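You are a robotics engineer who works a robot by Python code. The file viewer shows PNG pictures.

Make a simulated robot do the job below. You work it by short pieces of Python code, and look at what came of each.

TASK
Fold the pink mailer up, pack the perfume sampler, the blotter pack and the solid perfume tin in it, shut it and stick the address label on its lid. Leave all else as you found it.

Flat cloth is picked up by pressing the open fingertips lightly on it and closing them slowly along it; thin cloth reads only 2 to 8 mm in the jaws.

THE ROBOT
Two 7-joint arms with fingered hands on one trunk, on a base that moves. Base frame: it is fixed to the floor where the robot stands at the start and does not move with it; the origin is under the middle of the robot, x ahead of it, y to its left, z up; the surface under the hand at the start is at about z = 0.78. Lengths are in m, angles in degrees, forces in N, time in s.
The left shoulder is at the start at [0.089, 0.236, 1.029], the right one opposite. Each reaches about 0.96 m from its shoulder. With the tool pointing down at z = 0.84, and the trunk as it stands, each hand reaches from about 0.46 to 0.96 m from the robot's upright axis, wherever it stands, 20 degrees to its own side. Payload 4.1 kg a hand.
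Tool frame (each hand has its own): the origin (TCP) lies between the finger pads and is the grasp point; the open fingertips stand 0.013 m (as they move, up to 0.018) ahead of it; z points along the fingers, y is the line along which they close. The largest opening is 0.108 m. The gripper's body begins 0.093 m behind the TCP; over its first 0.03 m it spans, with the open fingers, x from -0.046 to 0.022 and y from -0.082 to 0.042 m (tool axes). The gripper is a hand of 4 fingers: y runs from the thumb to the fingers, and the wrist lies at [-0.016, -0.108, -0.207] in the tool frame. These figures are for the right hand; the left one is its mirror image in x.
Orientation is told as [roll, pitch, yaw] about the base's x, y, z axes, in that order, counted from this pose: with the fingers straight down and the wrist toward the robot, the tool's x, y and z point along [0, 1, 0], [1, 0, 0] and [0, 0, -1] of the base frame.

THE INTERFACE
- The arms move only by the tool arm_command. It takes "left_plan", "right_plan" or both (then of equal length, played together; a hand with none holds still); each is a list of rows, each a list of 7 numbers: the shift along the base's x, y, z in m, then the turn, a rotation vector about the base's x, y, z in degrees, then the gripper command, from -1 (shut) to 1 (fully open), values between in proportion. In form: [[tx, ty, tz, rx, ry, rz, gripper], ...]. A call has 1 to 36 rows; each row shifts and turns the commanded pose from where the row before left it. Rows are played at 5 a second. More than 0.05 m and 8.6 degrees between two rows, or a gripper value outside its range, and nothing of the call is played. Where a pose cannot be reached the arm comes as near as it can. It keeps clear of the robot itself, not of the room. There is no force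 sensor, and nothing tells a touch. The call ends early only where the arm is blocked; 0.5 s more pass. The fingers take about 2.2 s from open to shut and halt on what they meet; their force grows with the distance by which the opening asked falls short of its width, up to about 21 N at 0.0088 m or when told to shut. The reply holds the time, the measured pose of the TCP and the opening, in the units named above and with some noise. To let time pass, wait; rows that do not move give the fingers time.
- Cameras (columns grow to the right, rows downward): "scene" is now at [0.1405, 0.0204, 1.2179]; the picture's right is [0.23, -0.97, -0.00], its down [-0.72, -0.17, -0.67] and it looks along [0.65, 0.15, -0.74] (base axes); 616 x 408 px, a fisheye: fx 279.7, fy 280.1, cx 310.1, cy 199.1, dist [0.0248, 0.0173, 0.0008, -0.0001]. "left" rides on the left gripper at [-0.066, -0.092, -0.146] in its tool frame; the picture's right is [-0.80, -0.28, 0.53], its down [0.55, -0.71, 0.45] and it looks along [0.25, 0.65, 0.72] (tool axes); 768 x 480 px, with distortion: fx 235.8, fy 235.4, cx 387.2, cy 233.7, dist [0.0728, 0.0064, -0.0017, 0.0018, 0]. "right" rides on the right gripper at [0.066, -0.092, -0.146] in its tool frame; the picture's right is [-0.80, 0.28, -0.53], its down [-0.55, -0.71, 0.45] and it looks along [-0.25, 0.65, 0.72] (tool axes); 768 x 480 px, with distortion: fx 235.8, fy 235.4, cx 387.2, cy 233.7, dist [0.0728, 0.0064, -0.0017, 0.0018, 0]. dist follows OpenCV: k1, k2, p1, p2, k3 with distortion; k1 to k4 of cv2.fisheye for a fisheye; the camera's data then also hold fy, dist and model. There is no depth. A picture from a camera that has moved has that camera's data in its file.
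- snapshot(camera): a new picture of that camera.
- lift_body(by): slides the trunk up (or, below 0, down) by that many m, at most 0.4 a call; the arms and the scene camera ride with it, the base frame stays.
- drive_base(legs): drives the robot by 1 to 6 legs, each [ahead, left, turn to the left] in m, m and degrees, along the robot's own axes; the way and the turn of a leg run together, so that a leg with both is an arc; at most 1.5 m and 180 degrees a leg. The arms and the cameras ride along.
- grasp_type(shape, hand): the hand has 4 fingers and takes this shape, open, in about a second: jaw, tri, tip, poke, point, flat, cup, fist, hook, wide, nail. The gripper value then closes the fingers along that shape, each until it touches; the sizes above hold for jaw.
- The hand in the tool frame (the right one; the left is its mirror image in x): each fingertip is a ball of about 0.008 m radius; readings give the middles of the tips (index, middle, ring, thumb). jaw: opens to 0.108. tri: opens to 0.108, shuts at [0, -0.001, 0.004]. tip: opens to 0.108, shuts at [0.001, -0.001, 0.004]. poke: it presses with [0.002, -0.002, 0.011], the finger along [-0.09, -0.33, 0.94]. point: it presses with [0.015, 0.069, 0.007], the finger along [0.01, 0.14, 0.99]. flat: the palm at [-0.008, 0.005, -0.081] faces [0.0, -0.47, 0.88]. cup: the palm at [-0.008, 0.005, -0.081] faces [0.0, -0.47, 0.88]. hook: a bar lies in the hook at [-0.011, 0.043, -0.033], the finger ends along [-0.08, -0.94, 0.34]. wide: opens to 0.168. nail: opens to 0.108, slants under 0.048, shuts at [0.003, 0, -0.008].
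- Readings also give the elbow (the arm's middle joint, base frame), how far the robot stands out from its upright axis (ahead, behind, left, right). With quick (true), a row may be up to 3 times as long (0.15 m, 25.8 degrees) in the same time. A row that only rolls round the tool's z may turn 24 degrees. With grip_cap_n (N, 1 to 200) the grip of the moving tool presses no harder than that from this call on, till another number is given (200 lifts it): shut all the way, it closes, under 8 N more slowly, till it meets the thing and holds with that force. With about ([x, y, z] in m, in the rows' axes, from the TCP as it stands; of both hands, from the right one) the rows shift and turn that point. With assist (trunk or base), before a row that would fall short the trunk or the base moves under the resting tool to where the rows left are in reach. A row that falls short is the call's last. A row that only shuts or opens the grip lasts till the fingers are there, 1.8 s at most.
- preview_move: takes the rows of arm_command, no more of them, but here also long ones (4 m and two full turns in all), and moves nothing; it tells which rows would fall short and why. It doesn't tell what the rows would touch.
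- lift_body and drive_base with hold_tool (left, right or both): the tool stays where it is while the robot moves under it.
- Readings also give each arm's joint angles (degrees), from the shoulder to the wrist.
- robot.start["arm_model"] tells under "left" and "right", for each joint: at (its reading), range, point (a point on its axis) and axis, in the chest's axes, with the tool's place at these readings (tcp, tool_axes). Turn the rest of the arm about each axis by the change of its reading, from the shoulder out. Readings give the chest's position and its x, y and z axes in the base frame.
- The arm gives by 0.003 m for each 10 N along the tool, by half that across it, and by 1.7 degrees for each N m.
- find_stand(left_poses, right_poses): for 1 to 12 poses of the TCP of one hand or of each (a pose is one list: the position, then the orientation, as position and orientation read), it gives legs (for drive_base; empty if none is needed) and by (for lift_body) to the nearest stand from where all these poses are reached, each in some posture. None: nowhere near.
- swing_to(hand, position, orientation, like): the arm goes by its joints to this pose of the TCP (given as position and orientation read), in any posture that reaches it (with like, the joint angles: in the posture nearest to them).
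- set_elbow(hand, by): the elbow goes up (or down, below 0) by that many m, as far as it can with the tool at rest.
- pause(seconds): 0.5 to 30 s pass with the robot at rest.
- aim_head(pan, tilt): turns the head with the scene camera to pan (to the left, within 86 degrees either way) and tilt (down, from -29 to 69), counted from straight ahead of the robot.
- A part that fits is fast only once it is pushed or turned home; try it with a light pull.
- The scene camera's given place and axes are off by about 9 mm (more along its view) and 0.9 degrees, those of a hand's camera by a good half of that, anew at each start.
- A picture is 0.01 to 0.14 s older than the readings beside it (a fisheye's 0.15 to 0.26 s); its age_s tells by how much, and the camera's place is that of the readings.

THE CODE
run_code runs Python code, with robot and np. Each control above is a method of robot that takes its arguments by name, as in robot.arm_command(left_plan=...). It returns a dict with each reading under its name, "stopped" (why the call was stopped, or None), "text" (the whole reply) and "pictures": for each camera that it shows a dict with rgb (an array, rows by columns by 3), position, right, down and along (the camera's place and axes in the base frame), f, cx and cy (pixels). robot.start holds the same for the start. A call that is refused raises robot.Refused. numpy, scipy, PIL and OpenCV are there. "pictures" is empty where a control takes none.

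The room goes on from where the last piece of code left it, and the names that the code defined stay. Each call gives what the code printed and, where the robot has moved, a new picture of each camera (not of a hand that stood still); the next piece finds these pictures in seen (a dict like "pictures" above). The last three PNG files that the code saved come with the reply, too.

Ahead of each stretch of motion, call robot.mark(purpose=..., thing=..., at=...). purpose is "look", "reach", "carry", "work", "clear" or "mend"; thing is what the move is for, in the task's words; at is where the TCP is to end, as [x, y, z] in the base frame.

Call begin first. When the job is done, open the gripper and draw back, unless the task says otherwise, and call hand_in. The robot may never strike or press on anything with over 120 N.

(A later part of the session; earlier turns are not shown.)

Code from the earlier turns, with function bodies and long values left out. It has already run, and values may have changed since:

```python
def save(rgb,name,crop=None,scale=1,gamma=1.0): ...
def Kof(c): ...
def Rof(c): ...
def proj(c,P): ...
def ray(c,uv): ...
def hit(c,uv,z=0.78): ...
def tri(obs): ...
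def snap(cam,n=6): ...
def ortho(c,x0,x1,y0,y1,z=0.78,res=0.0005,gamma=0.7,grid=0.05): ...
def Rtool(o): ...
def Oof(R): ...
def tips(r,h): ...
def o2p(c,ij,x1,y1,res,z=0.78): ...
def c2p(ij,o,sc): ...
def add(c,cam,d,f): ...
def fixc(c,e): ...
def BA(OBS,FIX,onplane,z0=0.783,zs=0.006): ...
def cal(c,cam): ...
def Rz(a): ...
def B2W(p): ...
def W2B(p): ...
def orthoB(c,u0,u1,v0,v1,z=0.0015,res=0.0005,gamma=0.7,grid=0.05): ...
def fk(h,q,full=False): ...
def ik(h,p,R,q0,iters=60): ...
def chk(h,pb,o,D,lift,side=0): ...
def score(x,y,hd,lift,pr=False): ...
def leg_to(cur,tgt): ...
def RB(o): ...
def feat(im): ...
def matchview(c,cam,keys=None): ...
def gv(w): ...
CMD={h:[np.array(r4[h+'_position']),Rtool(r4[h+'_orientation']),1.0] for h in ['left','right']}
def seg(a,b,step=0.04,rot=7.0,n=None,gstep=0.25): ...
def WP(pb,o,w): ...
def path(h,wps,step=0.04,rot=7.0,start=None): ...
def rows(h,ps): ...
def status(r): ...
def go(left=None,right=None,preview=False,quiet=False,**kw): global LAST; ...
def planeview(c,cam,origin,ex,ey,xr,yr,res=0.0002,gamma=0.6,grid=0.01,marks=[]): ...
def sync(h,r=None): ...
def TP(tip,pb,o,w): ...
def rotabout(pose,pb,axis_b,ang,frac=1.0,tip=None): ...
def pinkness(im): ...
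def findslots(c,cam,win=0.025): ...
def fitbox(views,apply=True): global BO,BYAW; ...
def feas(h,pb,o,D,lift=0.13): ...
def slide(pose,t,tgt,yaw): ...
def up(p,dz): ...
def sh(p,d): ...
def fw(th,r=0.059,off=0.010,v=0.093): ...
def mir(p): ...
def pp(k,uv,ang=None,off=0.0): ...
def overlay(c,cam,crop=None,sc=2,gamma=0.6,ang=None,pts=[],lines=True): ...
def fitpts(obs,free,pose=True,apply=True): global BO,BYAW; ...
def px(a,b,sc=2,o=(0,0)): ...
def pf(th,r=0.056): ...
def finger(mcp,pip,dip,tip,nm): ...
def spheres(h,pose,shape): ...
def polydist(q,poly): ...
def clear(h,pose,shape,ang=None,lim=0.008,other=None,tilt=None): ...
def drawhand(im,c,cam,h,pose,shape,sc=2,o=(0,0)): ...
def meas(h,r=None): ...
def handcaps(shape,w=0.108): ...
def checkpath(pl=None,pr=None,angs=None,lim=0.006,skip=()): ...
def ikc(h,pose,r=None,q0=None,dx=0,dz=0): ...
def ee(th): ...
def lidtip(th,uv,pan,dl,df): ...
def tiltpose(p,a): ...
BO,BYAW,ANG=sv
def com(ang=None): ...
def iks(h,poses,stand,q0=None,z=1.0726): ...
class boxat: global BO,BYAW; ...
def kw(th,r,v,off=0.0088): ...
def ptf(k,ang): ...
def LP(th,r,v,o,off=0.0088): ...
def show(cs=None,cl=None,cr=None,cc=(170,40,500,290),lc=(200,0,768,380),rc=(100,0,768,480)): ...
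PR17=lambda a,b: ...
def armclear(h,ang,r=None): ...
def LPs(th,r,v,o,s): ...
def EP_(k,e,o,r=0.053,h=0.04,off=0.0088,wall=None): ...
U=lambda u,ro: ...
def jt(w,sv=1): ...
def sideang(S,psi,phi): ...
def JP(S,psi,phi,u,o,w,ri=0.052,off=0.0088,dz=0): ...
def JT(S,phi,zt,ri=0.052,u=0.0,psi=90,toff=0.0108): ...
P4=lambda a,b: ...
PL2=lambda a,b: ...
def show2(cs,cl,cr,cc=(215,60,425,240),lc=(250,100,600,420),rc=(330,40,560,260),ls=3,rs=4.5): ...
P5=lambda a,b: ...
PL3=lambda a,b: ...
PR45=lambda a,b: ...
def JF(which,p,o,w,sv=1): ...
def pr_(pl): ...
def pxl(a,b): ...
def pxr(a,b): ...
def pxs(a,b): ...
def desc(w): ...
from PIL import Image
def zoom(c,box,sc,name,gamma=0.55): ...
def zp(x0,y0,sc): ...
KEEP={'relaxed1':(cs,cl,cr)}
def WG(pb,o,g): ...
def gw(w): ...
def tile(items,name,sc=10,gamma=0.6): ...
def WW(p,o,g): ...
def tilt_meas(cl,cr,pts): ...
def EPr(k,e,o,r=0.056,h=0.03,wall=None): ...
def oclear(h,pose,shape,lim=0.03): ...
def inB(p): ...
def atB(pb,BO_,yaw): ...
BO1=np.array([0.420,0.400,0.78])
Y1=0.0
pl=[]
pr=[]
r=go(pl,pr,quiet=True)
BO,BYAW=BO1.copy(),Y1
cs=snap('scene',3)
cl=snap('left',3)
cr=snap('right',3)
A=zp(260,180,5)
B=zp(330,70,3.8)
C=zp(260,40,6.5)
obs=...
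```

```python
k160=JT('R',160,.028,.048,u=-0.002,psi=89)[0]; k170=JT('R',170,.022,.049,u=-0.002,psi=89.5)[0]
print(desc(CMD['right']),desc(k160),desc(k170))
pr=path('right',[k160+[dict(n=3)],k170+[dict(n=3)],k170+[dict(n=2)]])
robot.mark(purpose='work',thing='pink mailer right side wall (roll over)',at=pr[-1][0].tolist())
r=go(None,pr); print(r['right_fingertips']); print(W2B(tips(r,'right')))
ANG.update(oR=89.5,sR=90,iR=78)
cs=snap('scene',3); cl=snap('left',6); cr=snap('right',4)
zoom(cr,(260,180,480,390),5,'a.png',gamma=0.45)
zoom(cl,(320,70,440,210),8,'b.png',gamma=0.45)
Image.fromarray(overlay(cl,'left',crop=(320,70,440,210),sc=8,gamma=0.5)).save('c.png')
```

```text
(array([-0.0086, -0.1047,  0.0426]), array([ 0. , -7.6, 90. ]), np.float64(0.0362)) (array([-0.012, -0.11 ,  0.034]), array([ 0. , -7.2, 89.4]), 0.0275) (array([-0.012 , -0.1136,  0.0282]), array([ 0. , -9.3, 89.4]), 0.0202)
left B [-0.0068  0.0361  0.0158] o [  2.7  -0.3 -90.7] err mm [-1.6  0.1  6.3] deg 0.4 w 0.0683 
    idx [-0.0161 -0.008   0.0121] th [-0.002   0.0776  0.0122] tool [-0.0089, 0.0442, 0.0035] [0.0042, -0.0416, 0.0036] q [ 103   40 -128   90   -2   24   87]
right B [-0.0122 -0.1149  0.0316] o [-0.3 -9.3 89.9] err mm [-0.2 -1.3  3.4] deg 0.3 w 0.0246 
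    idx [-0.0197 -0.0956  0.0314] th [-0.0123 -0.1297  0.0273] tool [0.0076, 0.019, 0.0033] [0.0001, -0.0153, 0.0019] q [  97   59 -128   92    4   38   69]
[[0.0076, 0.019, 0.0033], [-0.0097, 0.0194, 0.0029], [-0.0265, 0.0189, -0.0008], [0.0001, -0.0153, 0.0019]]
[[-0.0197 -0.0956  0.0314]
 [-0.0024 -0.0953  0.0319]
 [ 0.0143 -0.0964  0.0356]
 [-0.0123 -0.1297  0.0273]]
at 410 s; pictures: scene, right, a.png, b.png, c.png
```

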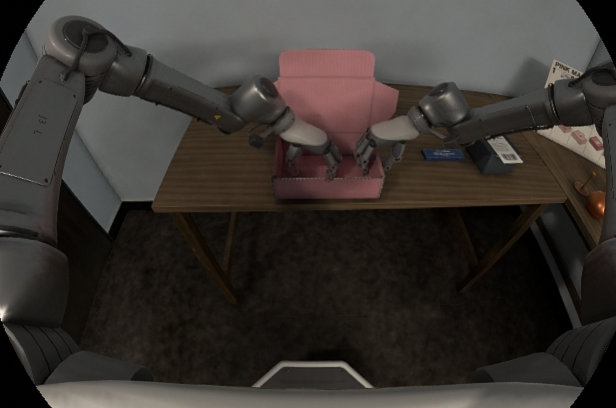

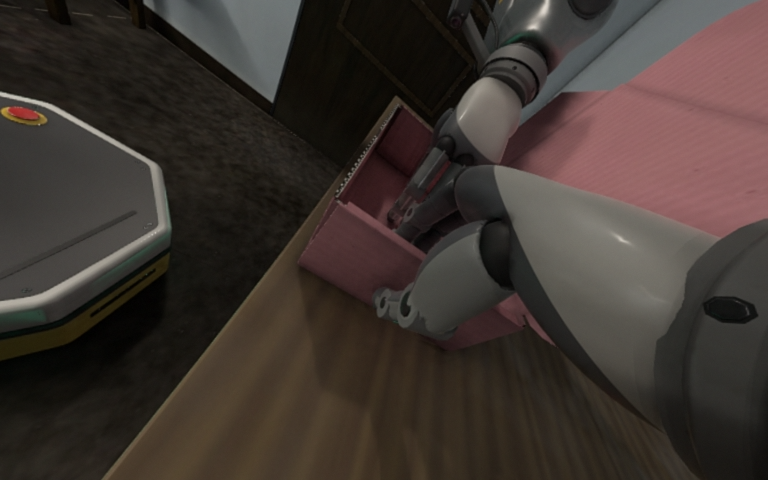

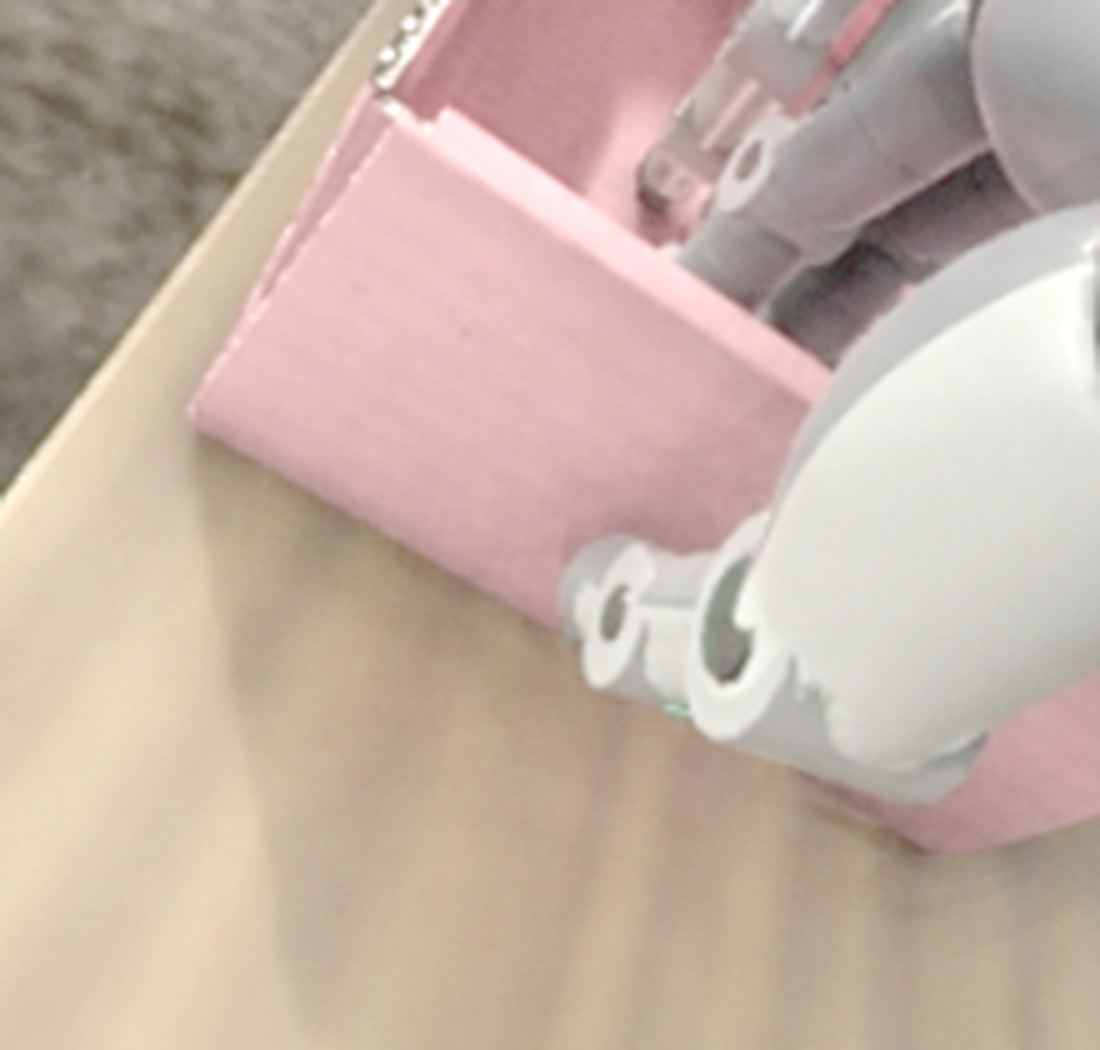

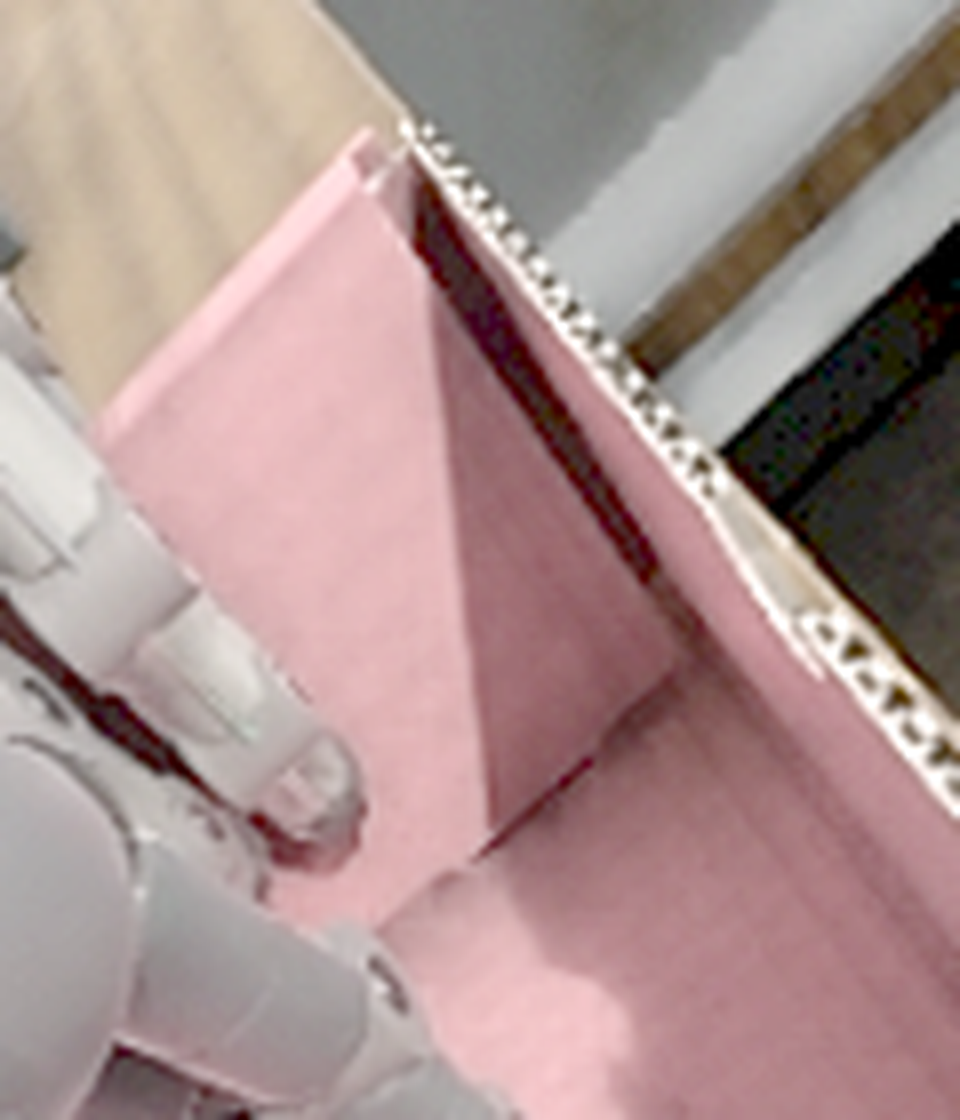

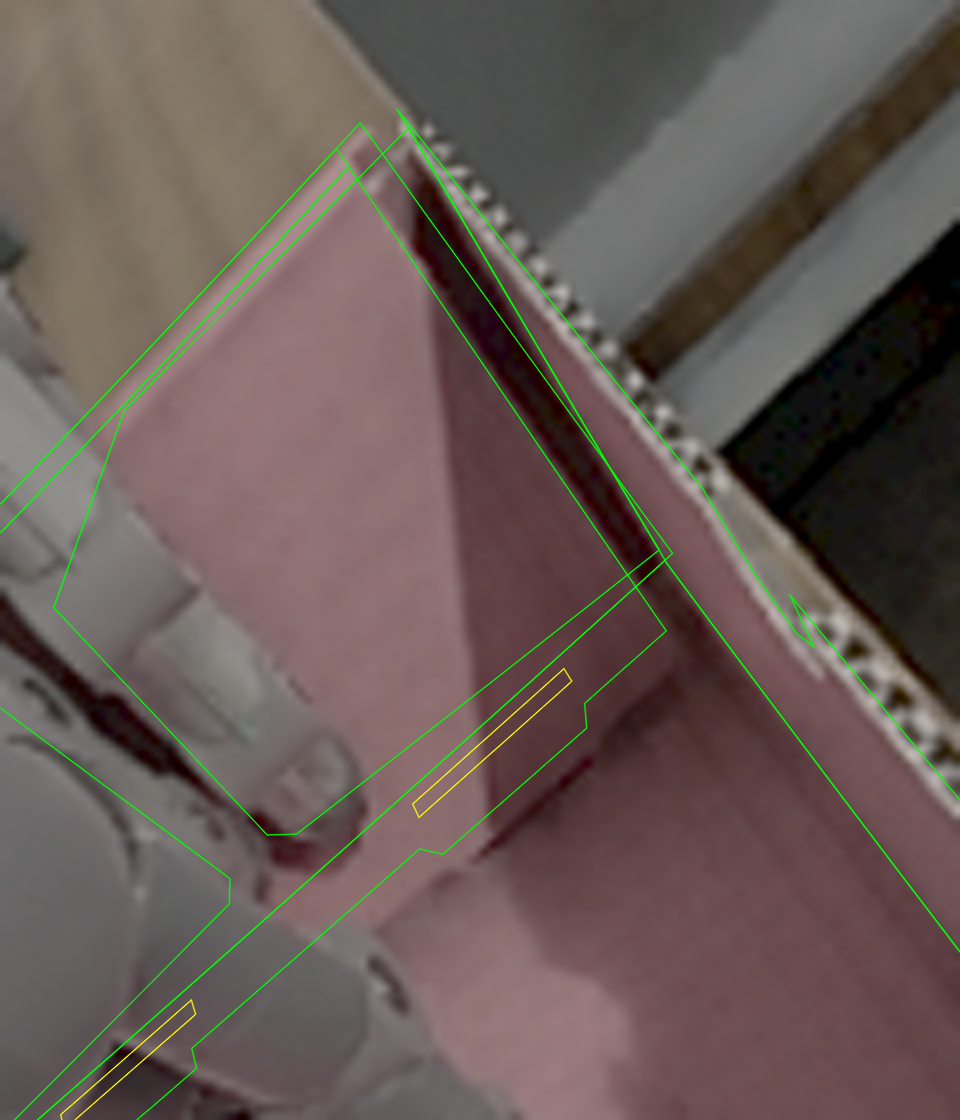

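```python
a1=WP((-0.012,-0.1150,0.0305),(0,-7,90),0.014); a2=WP((-0.012,-0.1165,0.0300),(0,-5,90),0.006); a3=WP((-0.012,-0.1165,0.0255),(0,-5,90),0.006)
pr=path('right',[a1+[dict(n=3)],a2+[dict(n=3)],a2+[dict(n=3)],a3+[dict(n=3)]])
robot.mark(purpose='work',thing='pink mailer right side wall (tabs into the slots)',at=pr[-1][0].tolist())
r=go(None,pr,grip_cap_n=8); print(r['right_fingertips']); print(W2B(tips(r,'right')))
ANG.update(oR=90,sR=90,iR=90)
cl0=cl; cr0=cr
cs=snap('scene',3); cl=snap('left',8); cr=snap('right',6)
zoom(cr,(260,180,480,390),5,'a.png',gamma=0.45)
zoom(cl,(320,70,440,210),8,'b.png',gamma=0.45)
Image.fromarray(overlay(cl,'left',crop=(320,70,440,210),sc=8,gamma=0.5)).save('c.png')
```

```text
left B [-0.0081  0.0361  0.0147] o [  2.8  -0.3 -90.7] err mm [-2.9  0.1  5.2] deg 0.4 w 0.0687 
    idx [-0.0174 -0.008   0.011 ] th [-0.0032  0.0776  0.0111] tool [-0.0089, 0.0442, 0.0035] [0.0042, -0.0416, 0.0036] q [ 103   40 -128   90   -2   24   87]
right B [-0.0127 -0.1149  0.032 ] o [-0.1 -5.6 90. ] err mm [-0.7  1.6  6.5] deg 0.6 w 0.0253 
    idx [-0.0221 -0.0953  0.0298] th [-0.0133 -0.1306  0.0288] tool [0.0094, 0.0193, 0.0041] [0.0006, -0.0159, 0.0017] q [  99   57 -130   92    1   37   73]
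[[0.0094, 0.0193, 0.0041], [-0.0109, 0.0208, 0.0026], [-0.0267, 0.0205, 0.0008], [0.0006, -0.0159, 0.0017]]
[[-0.0221 -0.0953  0.0298]
 [-0.0018 -0.0939  0.0315]
 [ 0.014  -0.0944  0.0333]
 [-0.0133 -0.1306  0.0288]]
at 413 s; pictures: scene, right, a.png, b.png, c.png
```

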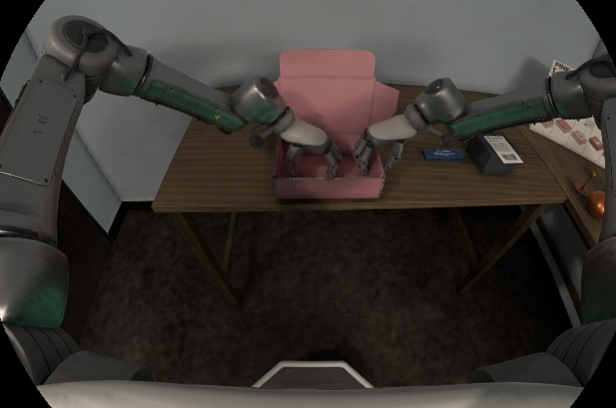

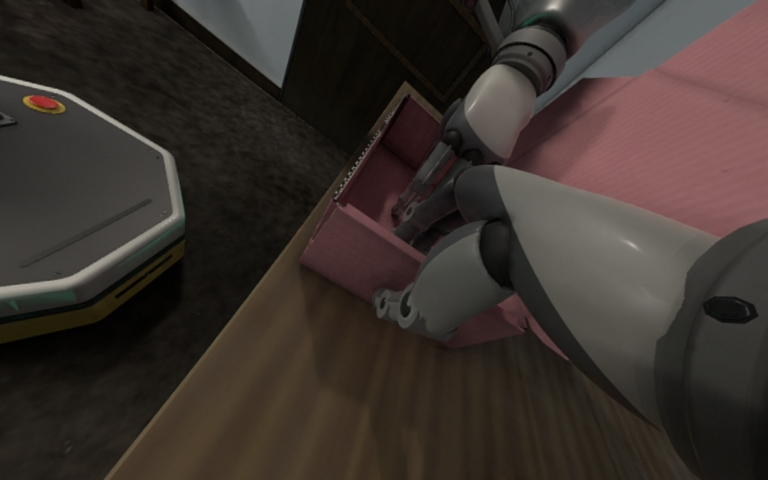

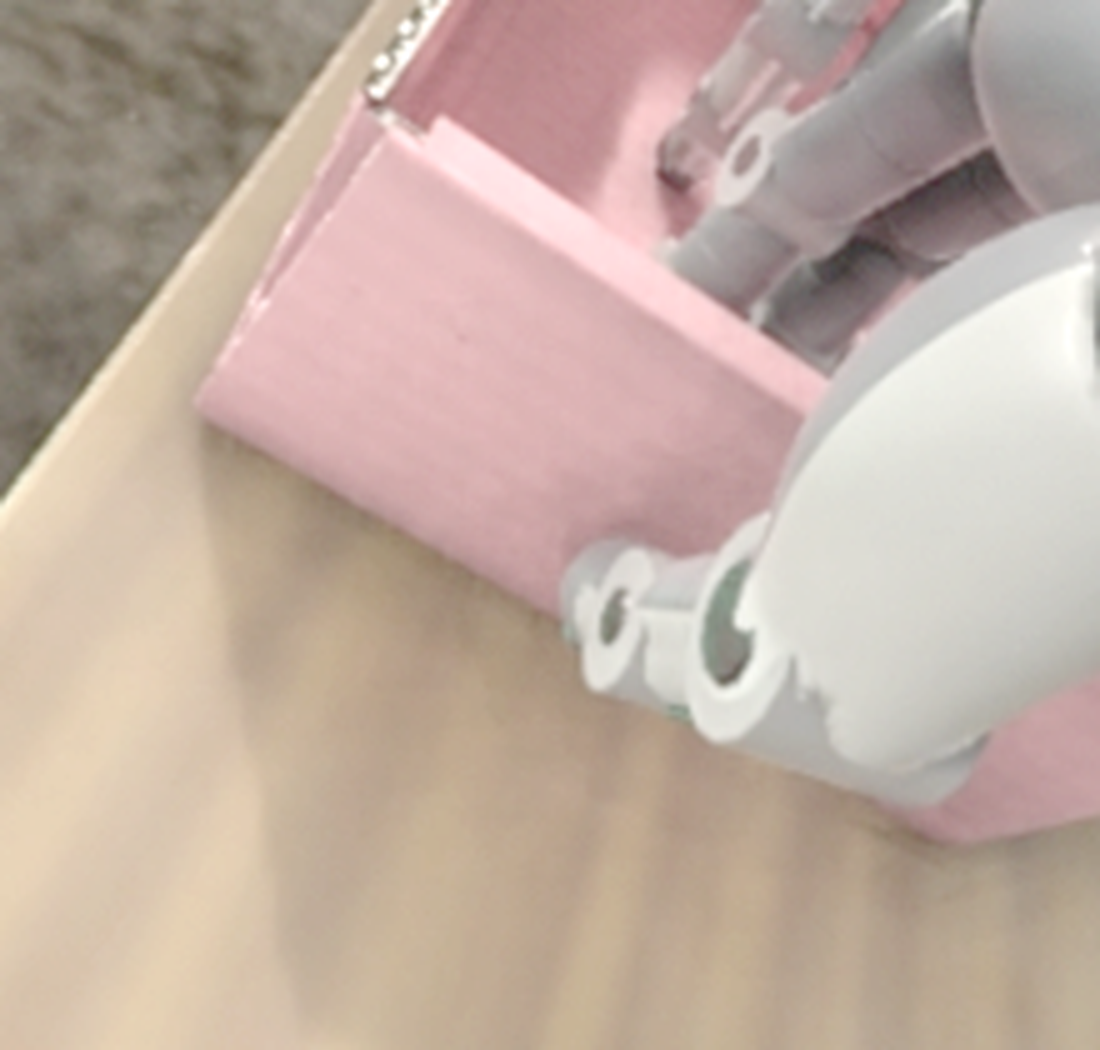

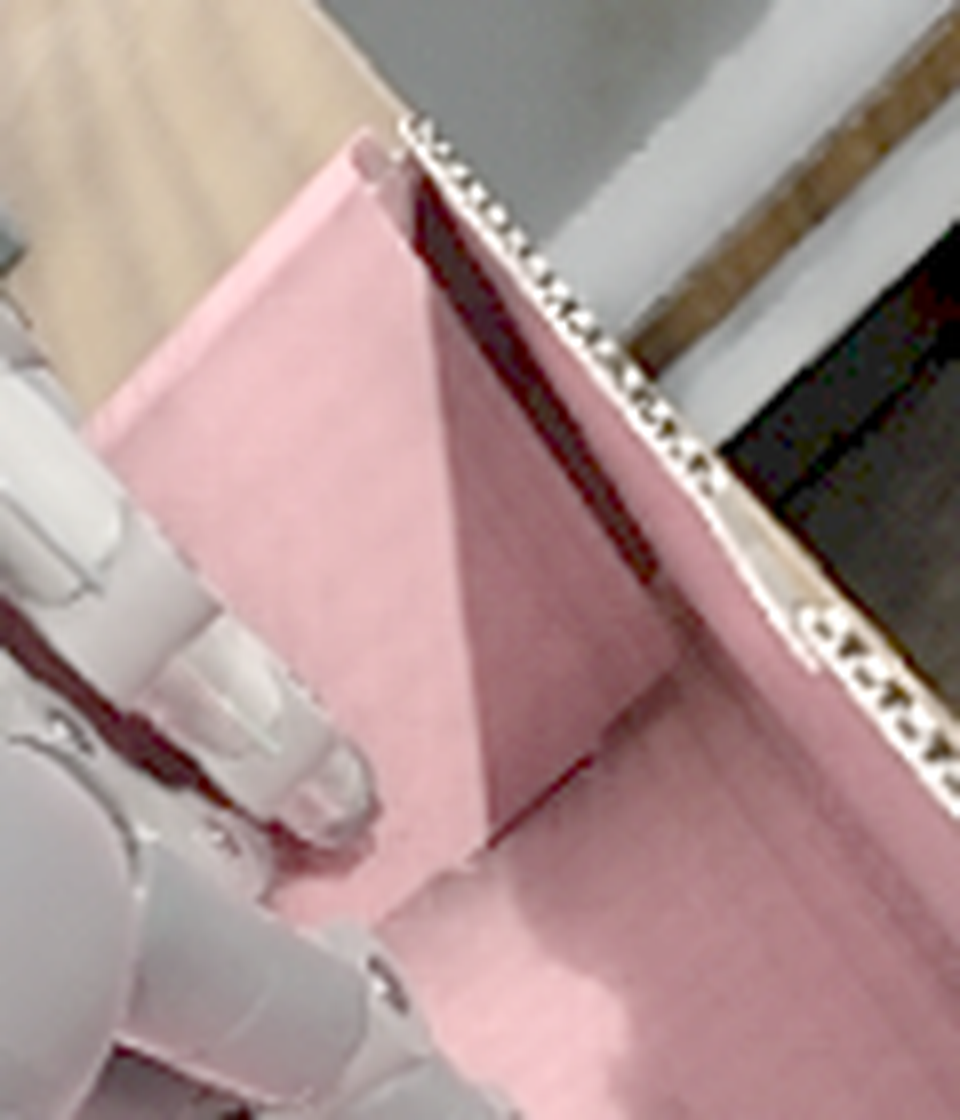

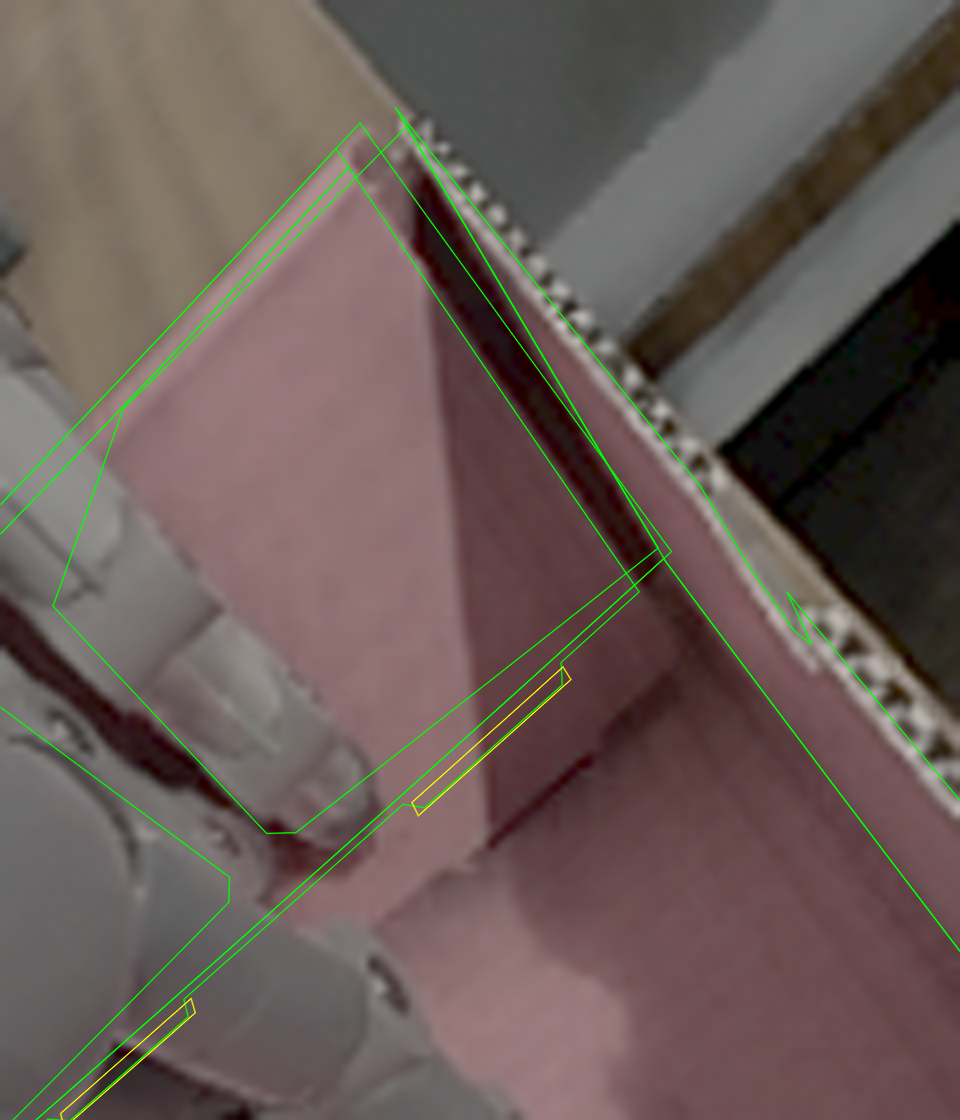

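```python
a4=WP((-0.0125,-0.1155,0.0325),(0,-7,90),0.006); a5=WP((-0.0125,-0.1165,0.0355),(0,-12,90),0.006)
pr=path('right',[a4+[dict(n=2)],a5+[dict(n=3)],a5+[dict(n=4)]])
robot.mark(purpose='work',thing='pink mailer right side wall (tabs into the slots)',at=pr[-1][0].tolist())
r=go(None,pr,grip_cap_n=10); print(r['right_fingertips']); print(W2B(tips(r,'right')))
cl0=cl; cr0=cr
cs=snap('scene',3); cl=snap('left',8); cr=snap('right',6)
zoom(cr,(260,180,480,390),5,'a.png',gamma=0.45)
zoom(cl,(320,70,440,210),8,'b.png',gamma=0.45)
Image.fromarray(overlay(cl,'left',crop=(320,70,440,210),sc=8,gamma=0.5)).save('c.png')
```

```text
left B [-0.0073  0.0357  0.0146] o [  2.7  -0.3 -90.7] err mm [-2.1 -0.3  5.1] deg 0.4 w 0.0686 
    idx [-0.0166 -0.0084  0.0109] th [-0.0024  0.0772  0.011 ] tool [-0.0089, 0.0442, 0.0035] [0.0042, -0.0416, 0.0036] q [ 103   40 -128   90   -2   24   87]
right B [-0.0139 -0.1162  0.0335] o [  0.4 -11.9  90.2] err mm [-1.4  0.3 -2. ] deg 0.5 w 0.0211 
    idx [-0.0234 -0.0961  0.0323] th [-0.0136 -0.1307  0.0287] tool [0.0094, 0.0195, 0.0054] [-0.0002, -0.0152, 0.0017] q [  95   60 -125   91    3   40   68]
[[0.0094, 0.0195, 0.0054], [-0.0095, 0.019, 0.0039], [-0.0267, 0.0205, 0.0008], [-0.0002, -0.0152, 0.0017]]
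[[-0.0234 -0.0961  0.0323]
 [-0.0045 -0.0968  0.0335]
 [ 0.0128 -0.0959  0.0368]
 [-0.0136 -0.1307  0.0287]]
at 415 s; pictures: scene, right, a.png, b.png, c.png
```

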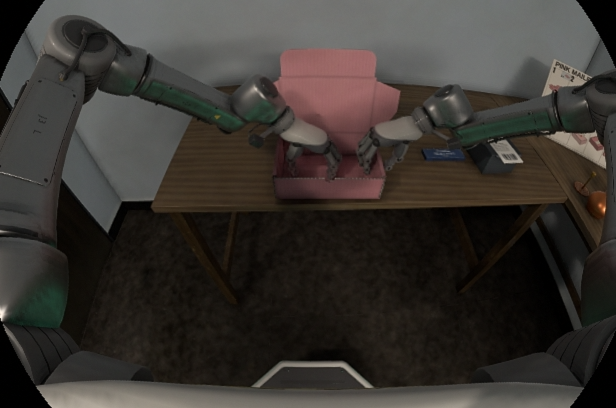

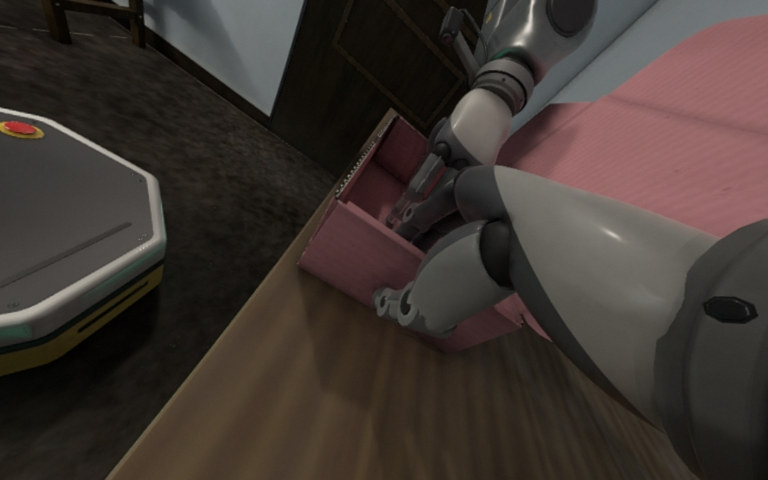

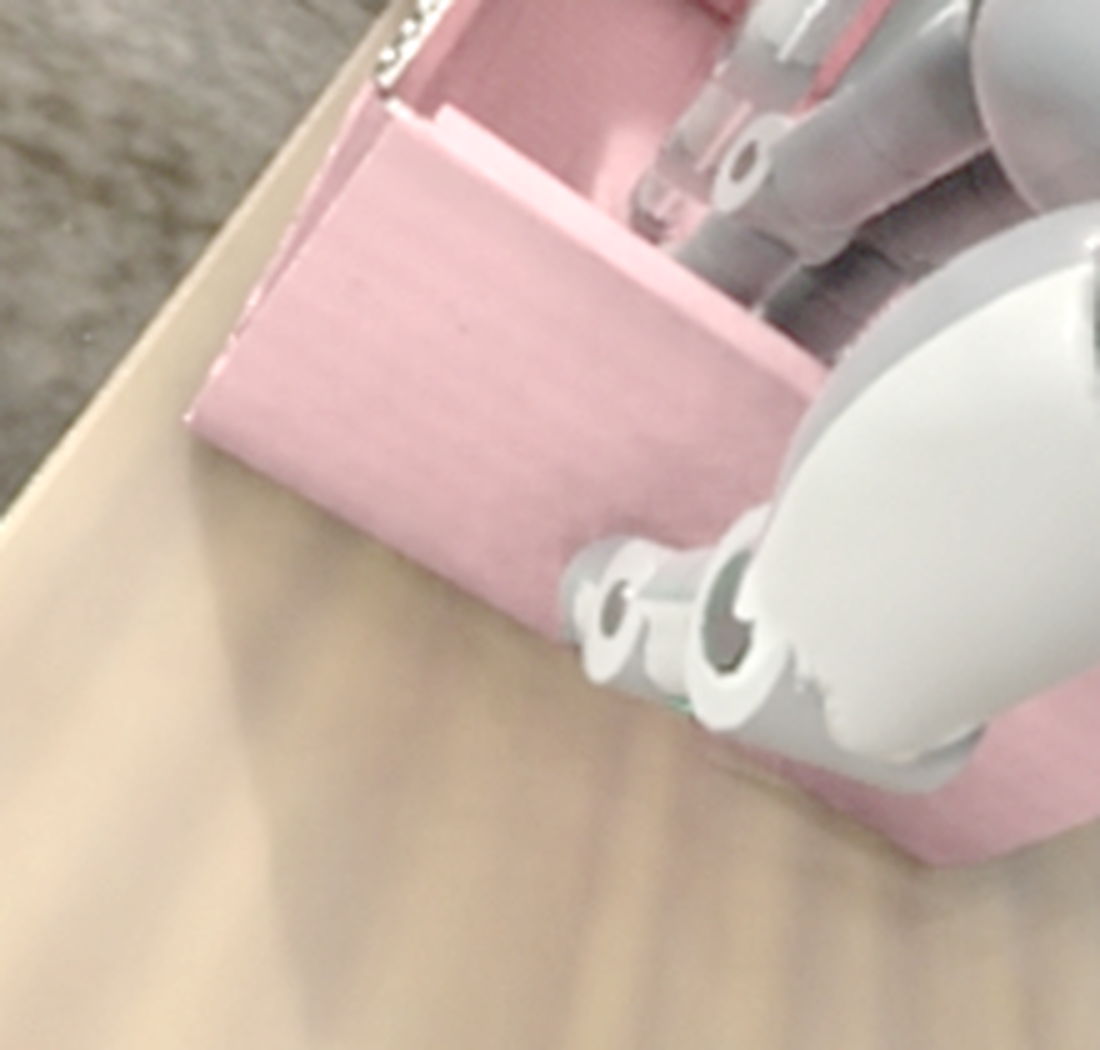

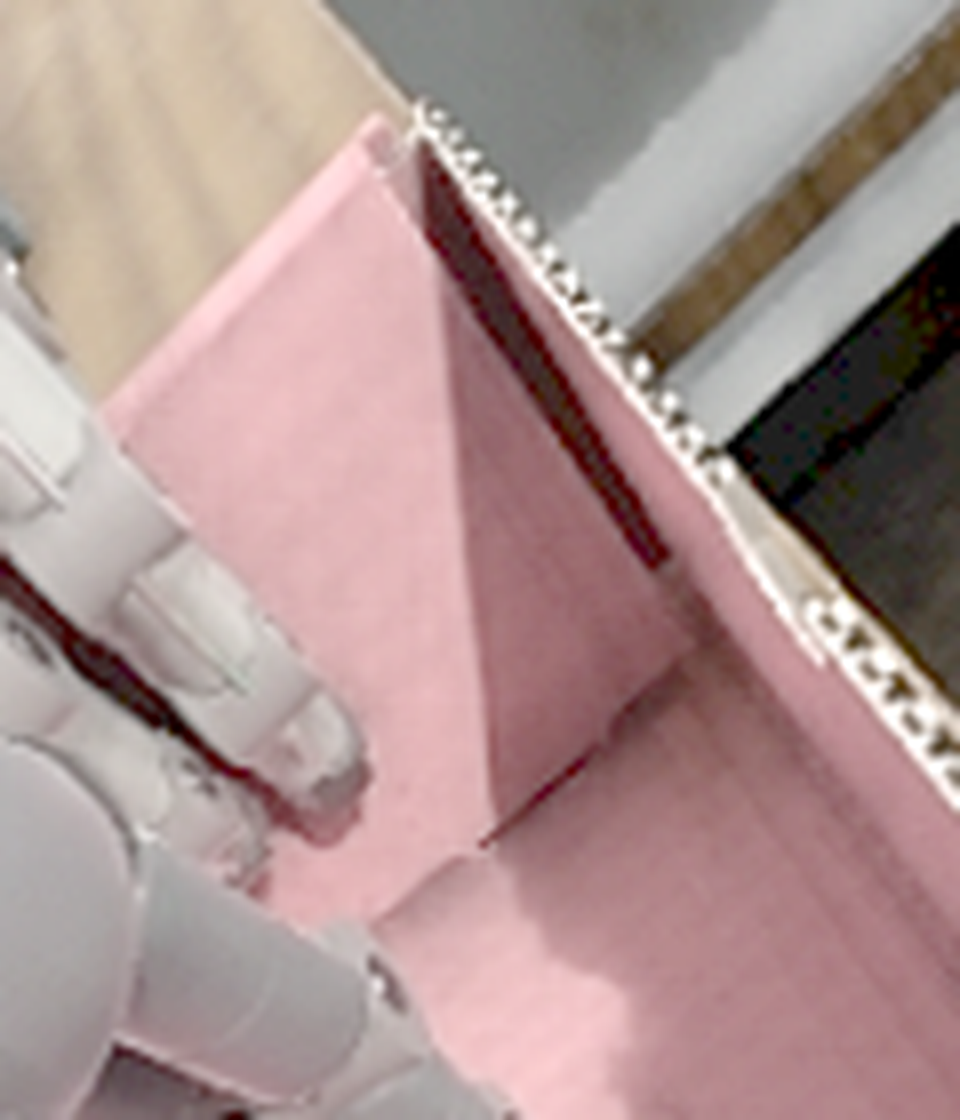

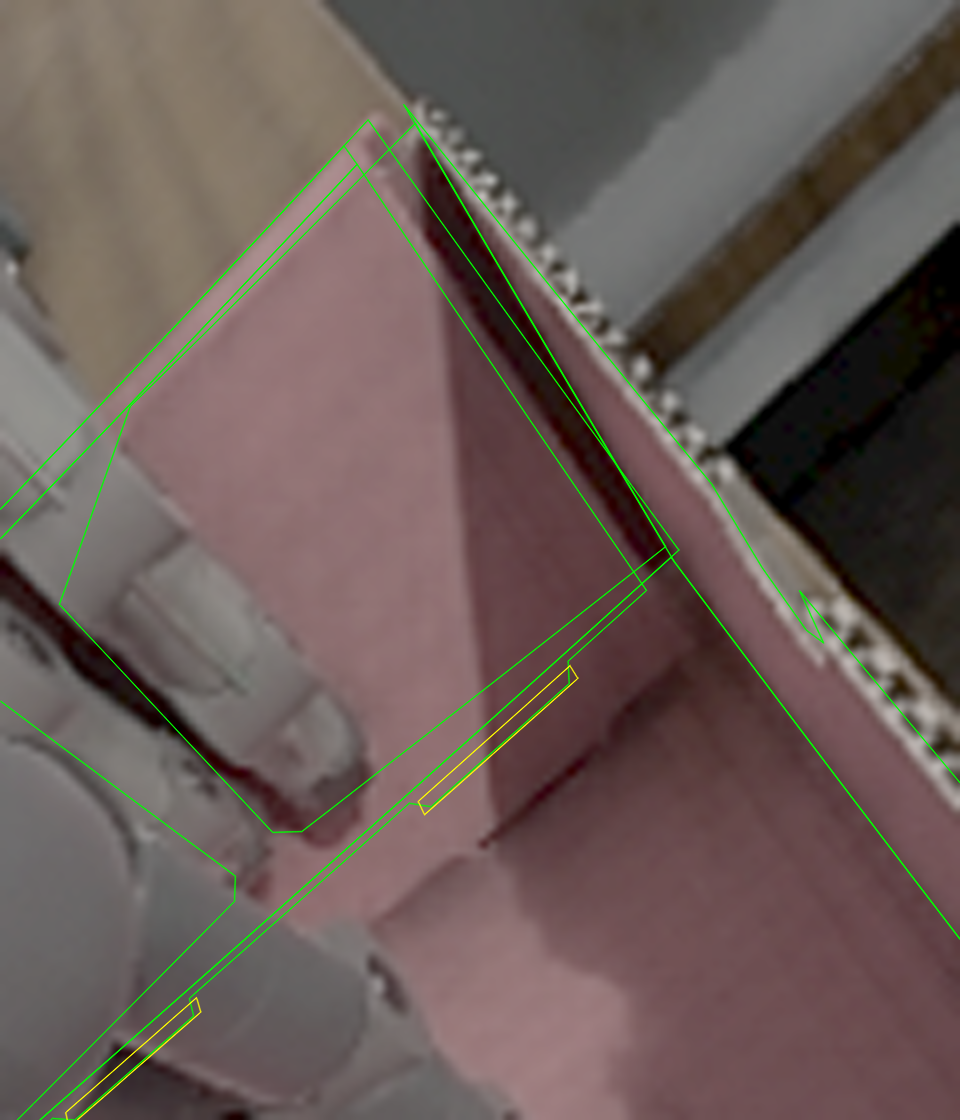

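```python
an=dict(ANG); an.update(oR=90,sR=92,iR=66)
b1=WP((-0.0125,-0.1110,0.0290),(0,7,90),0.027); b2=WP((-0.0125,-0.1160,0.0295),(0,7,90),0.010)
print(clear('right',b1,'jaw',an,0.008,other=('left',meas('left'),'jaw')))
an.update(sR=85,iR=95)
print(clear('right',b2,'jaw',an,0.008,other=('left',meas('left'),'jaw')))
for b,w in ((b1,.027),(b2,.010)): print([W2B(b[0]+b[1]@t) for t in jt(w,-1)])
go(None,path('right',[b1+[dict(n=4)],b2+[dict(n=4)]]),preview=True);
```

```text
{'iR:i3': -7, 'iR:m3': -7, 'iR:r3': -5, 'oR:t2': 2, 'iR:m2': 3, 'iR:i2': 3, 'iR:r2': 4, 'eFR:t2': 5}
{'oR:t2': -1, 'iR:i3': 0, 'iR:m3': 0, 'iR:r3': 0, 'eFR:t2': 1, 'eFR:i3': 4, 'eFR:m3': 5, 'eKR:r3': 5, 'eKR:m3': 6, 'iR:t2': 6, 'iR:m2': 6, 'iR:r2': 6, 'oR:i3': 7, 'oR:m3': 7, 'oR:r3': 7, 'iR:i2': 7, 'oR:t1': 8}
[array([-0.0025, -0.0906,  0.0225]), array([-0.0115, -0.1321,  0.0291])]
[array([-0.0025, -0.1041,  0.024 ]), array([-0.0128, -0.1287,  0.0285])]
8 rows; every row is in reach
right fingertips at the last pose, as now bent (base frame): [[0.391, 0.301, 0.803], [0.409, 0.3, 0.804], [0.427, 0.302, 0.808], [0.4, 0.267, 0.81]]
at 415 s; pictures: scene
```

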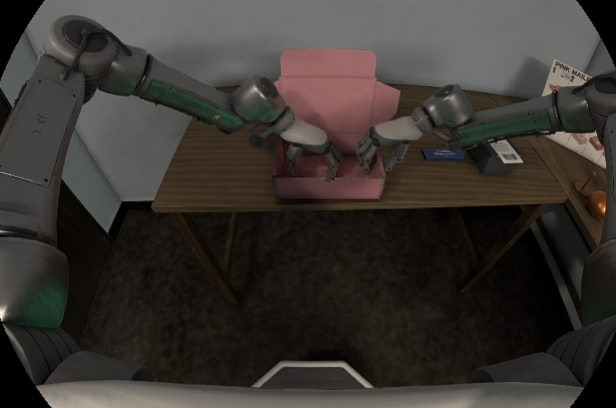

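```python
b0=WP((-0.0125,-0.1115,0.0335),(0,-7,90),0.029)
b1=WP((-0.0125,-0.1090,0.0345),(0,7,90),0.031); b2=WP((-0.0125,-0.1160,0.0360),(0,7,90),0.009)
pr=path('right',[b0+[dict(n=2)],b1+[dict(n=3)],b2+[dict(n=6)],b2+[dict(n=4)]])
robot.mark(purpose='mend',thing='pink mailer right side wall (tabs into the slots)',at=pr[-1][0].tolist())
r=go(None,pr,grip_cap_n=12); print(r['right_fingertips']); print(W2B(tips(r,'right')))
cl0=cl; cr0=cr
cs=snap('scene',3); cl=snap('left',8); cr=snap('right',6)
zoom(cr,(260,180,480,390),5,'a.png',gamma=0.45)
zoom(cl,(320,70,440,210),8,'b.png',gamma=0.45)
Image.fromarray(overlay(cl,'left',crop=(320,70,440,210),sc=8,gamma=0.5)).save('c.png')
```

```text
left B [-0.0073  0.0361  0.0146] o [  2.7  -0.3 -90.6] err mm [-2.1  0.1  5.1] deg 0.4 w 0.0687 
    idx [-0.0165 -0.0081  0.0109] th [-0.0025  0.0776  0.011 ] tool [-0.0089, 0.0442, 0.0035] [0.0042, -0.0416, 0.0036] q [ 103   40 -128   90   -2   24   87]
right B [-0.0139 -0.1154  0.0353] o [ 0.2  6.8 89.9] err mm [-1.4  0.6 -0.7] deg 0.3 w 0.0218 
    idx [-0.0222 -0.0978  0.0294] th [-0.0137 -0.1307  0.0354] tool [0.0083, 0.0182, 0.0038] [-0.0002, -0.0152, 0.0017] q [ 104   54 -130   89  -18   38   93]
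[[0.0083, 0.0182, 0.0038], [-0.0084, 0.0204, 0.0038], [-0.0271, 0.0183, -0.0005], [-0.0002, -0.0152, 0.0017]]
[[-0.0222 -0.0978  0.0294]
 [-0.0055 -0.0956  0.0291]
 [ 0.0133 -0.0972  0.0335]
 [-0.0137 -0.1307  0.0354]]
at 419 s; pictures: scene, right, a.png, b.png, c.png
```

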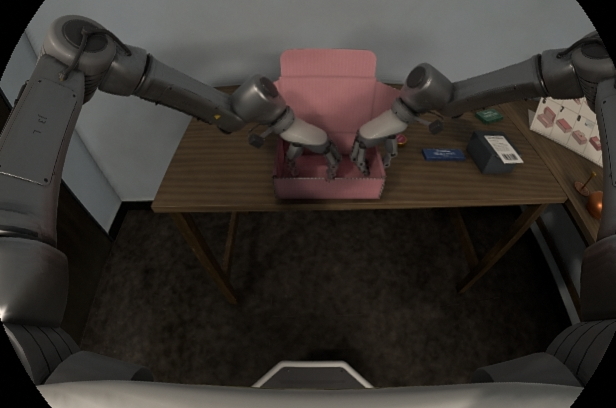

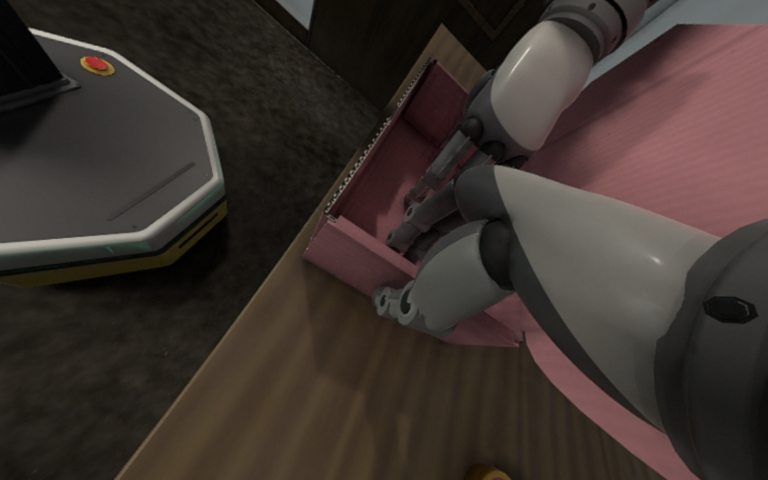

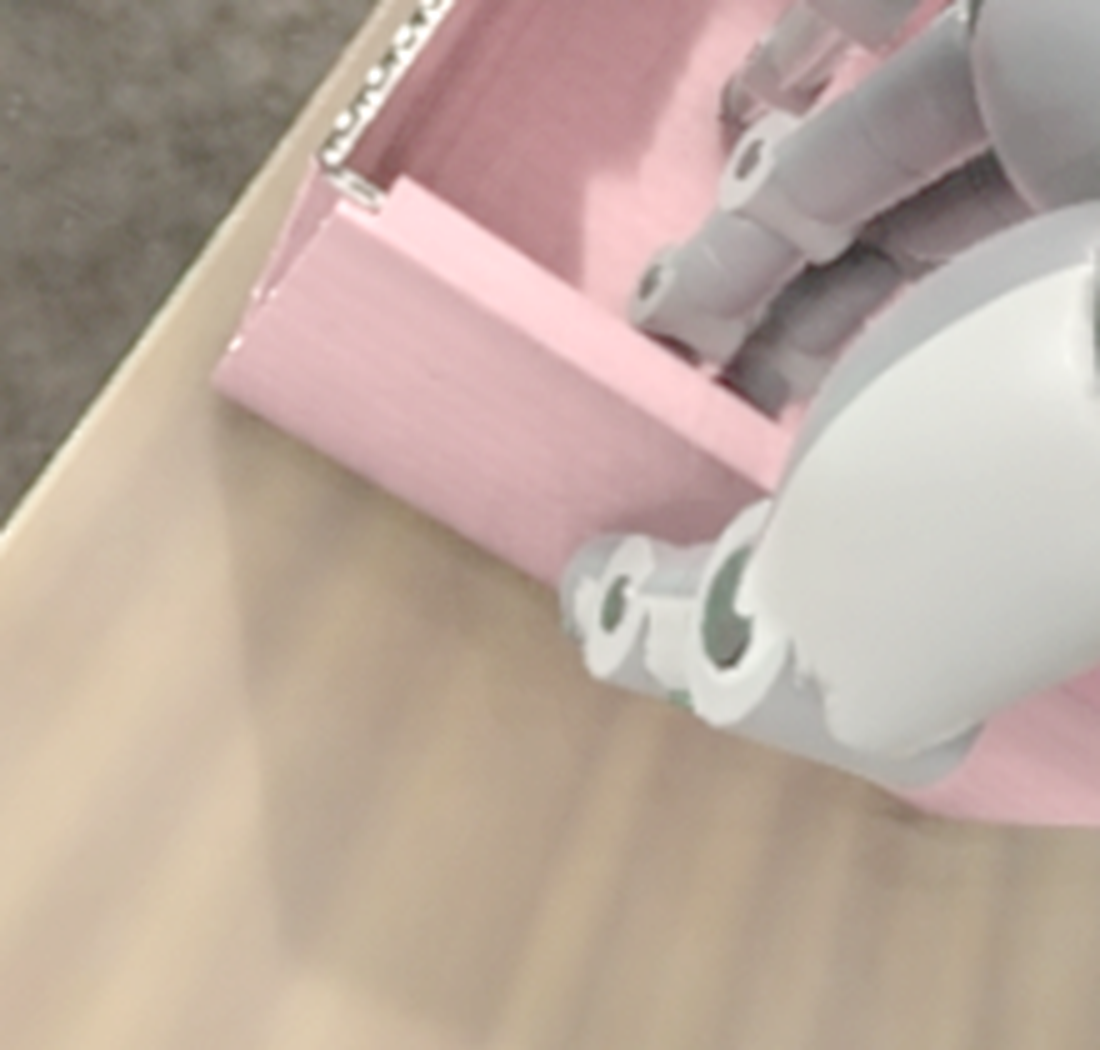

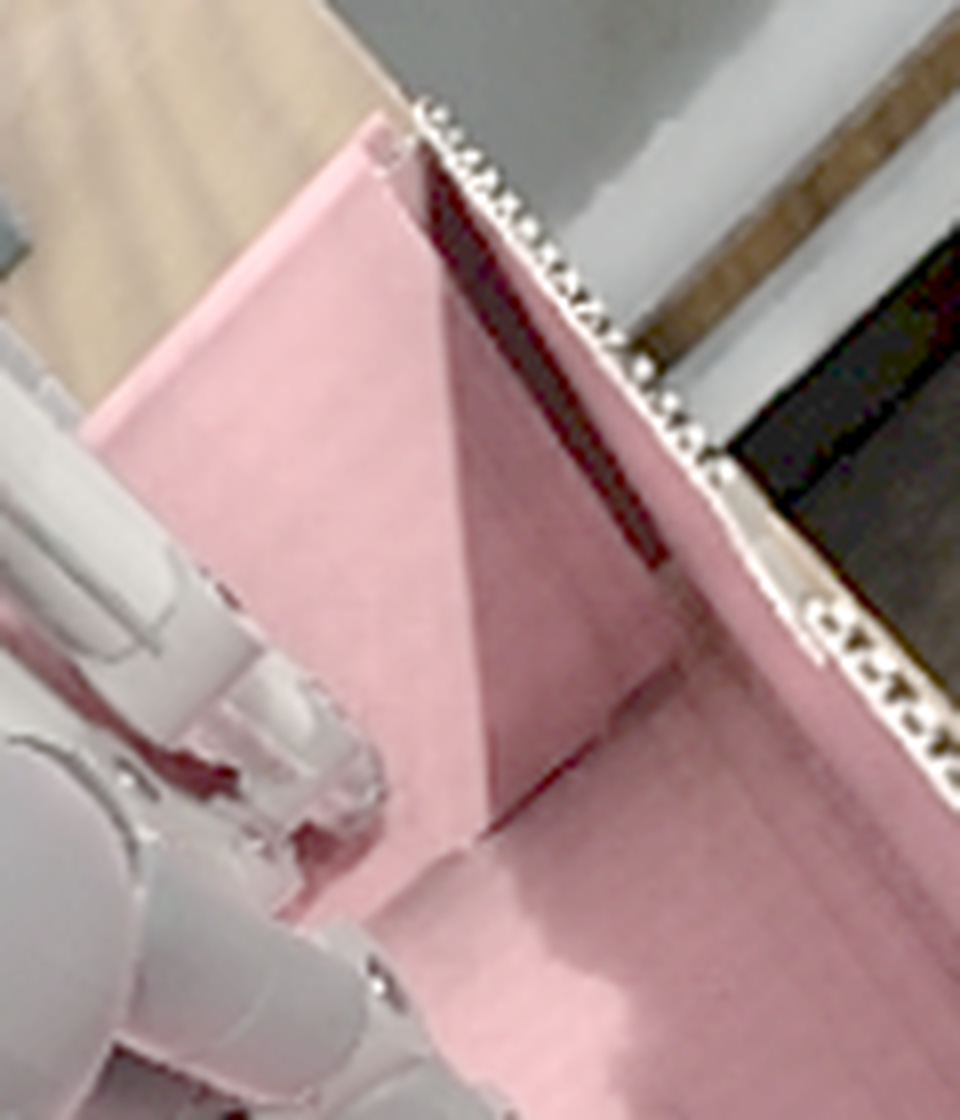

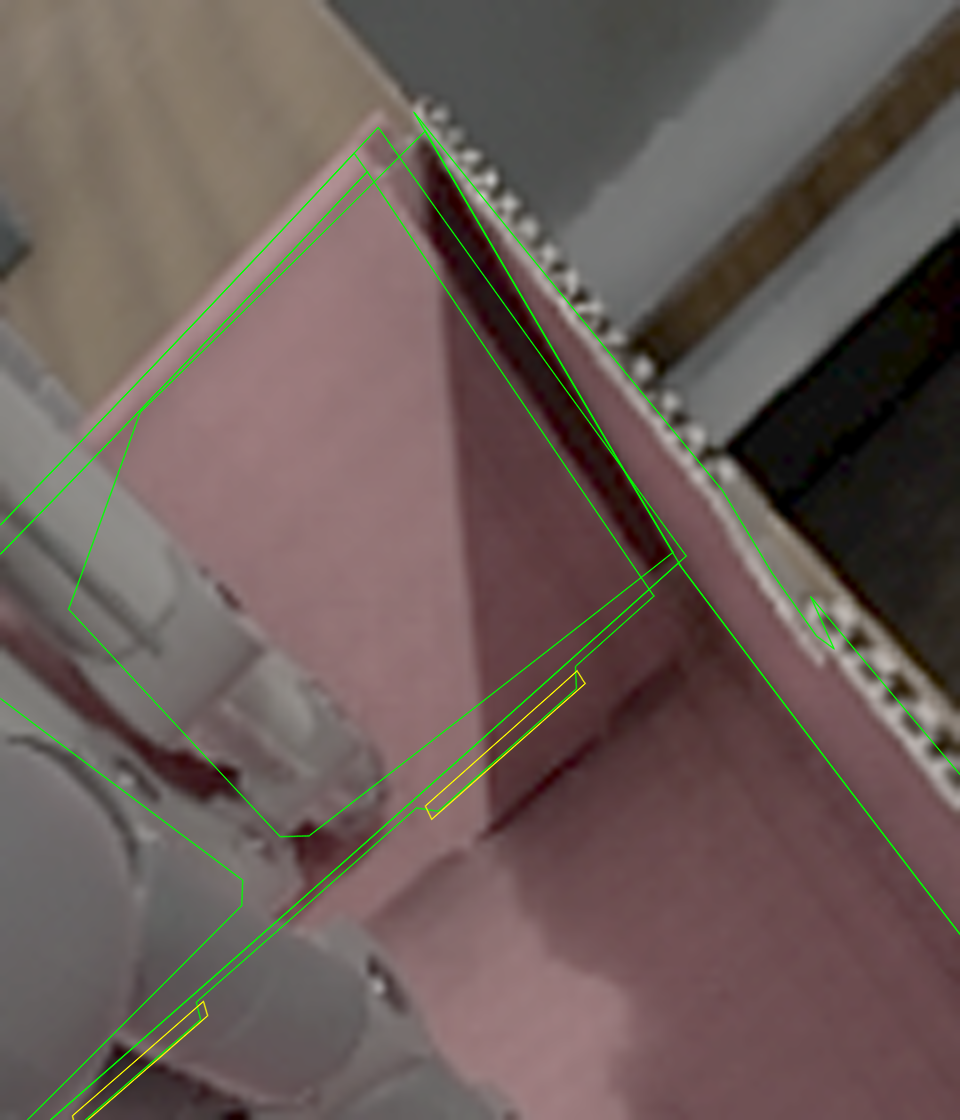

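```python
cl=snap('left',16); cr=snap('right',16); cs=snap('scene',12)
KEEP['Rblock']=(cs,cl,cr)
tile([(cl,(355,75,395,115)),(cr,(315,200,355,240))],'a.png',sc=16,gamma=0.6)
tile([(cl,(355,135,415,195)),(cr,(490,315,550,375))],'b.png',sc=11,gamma=0.5)
zoom(cs,(335,120,405,205),12,'c.png',gamma=0.6)
```

```text
at 419 s; pictures: a.png, b.png, c.png
```

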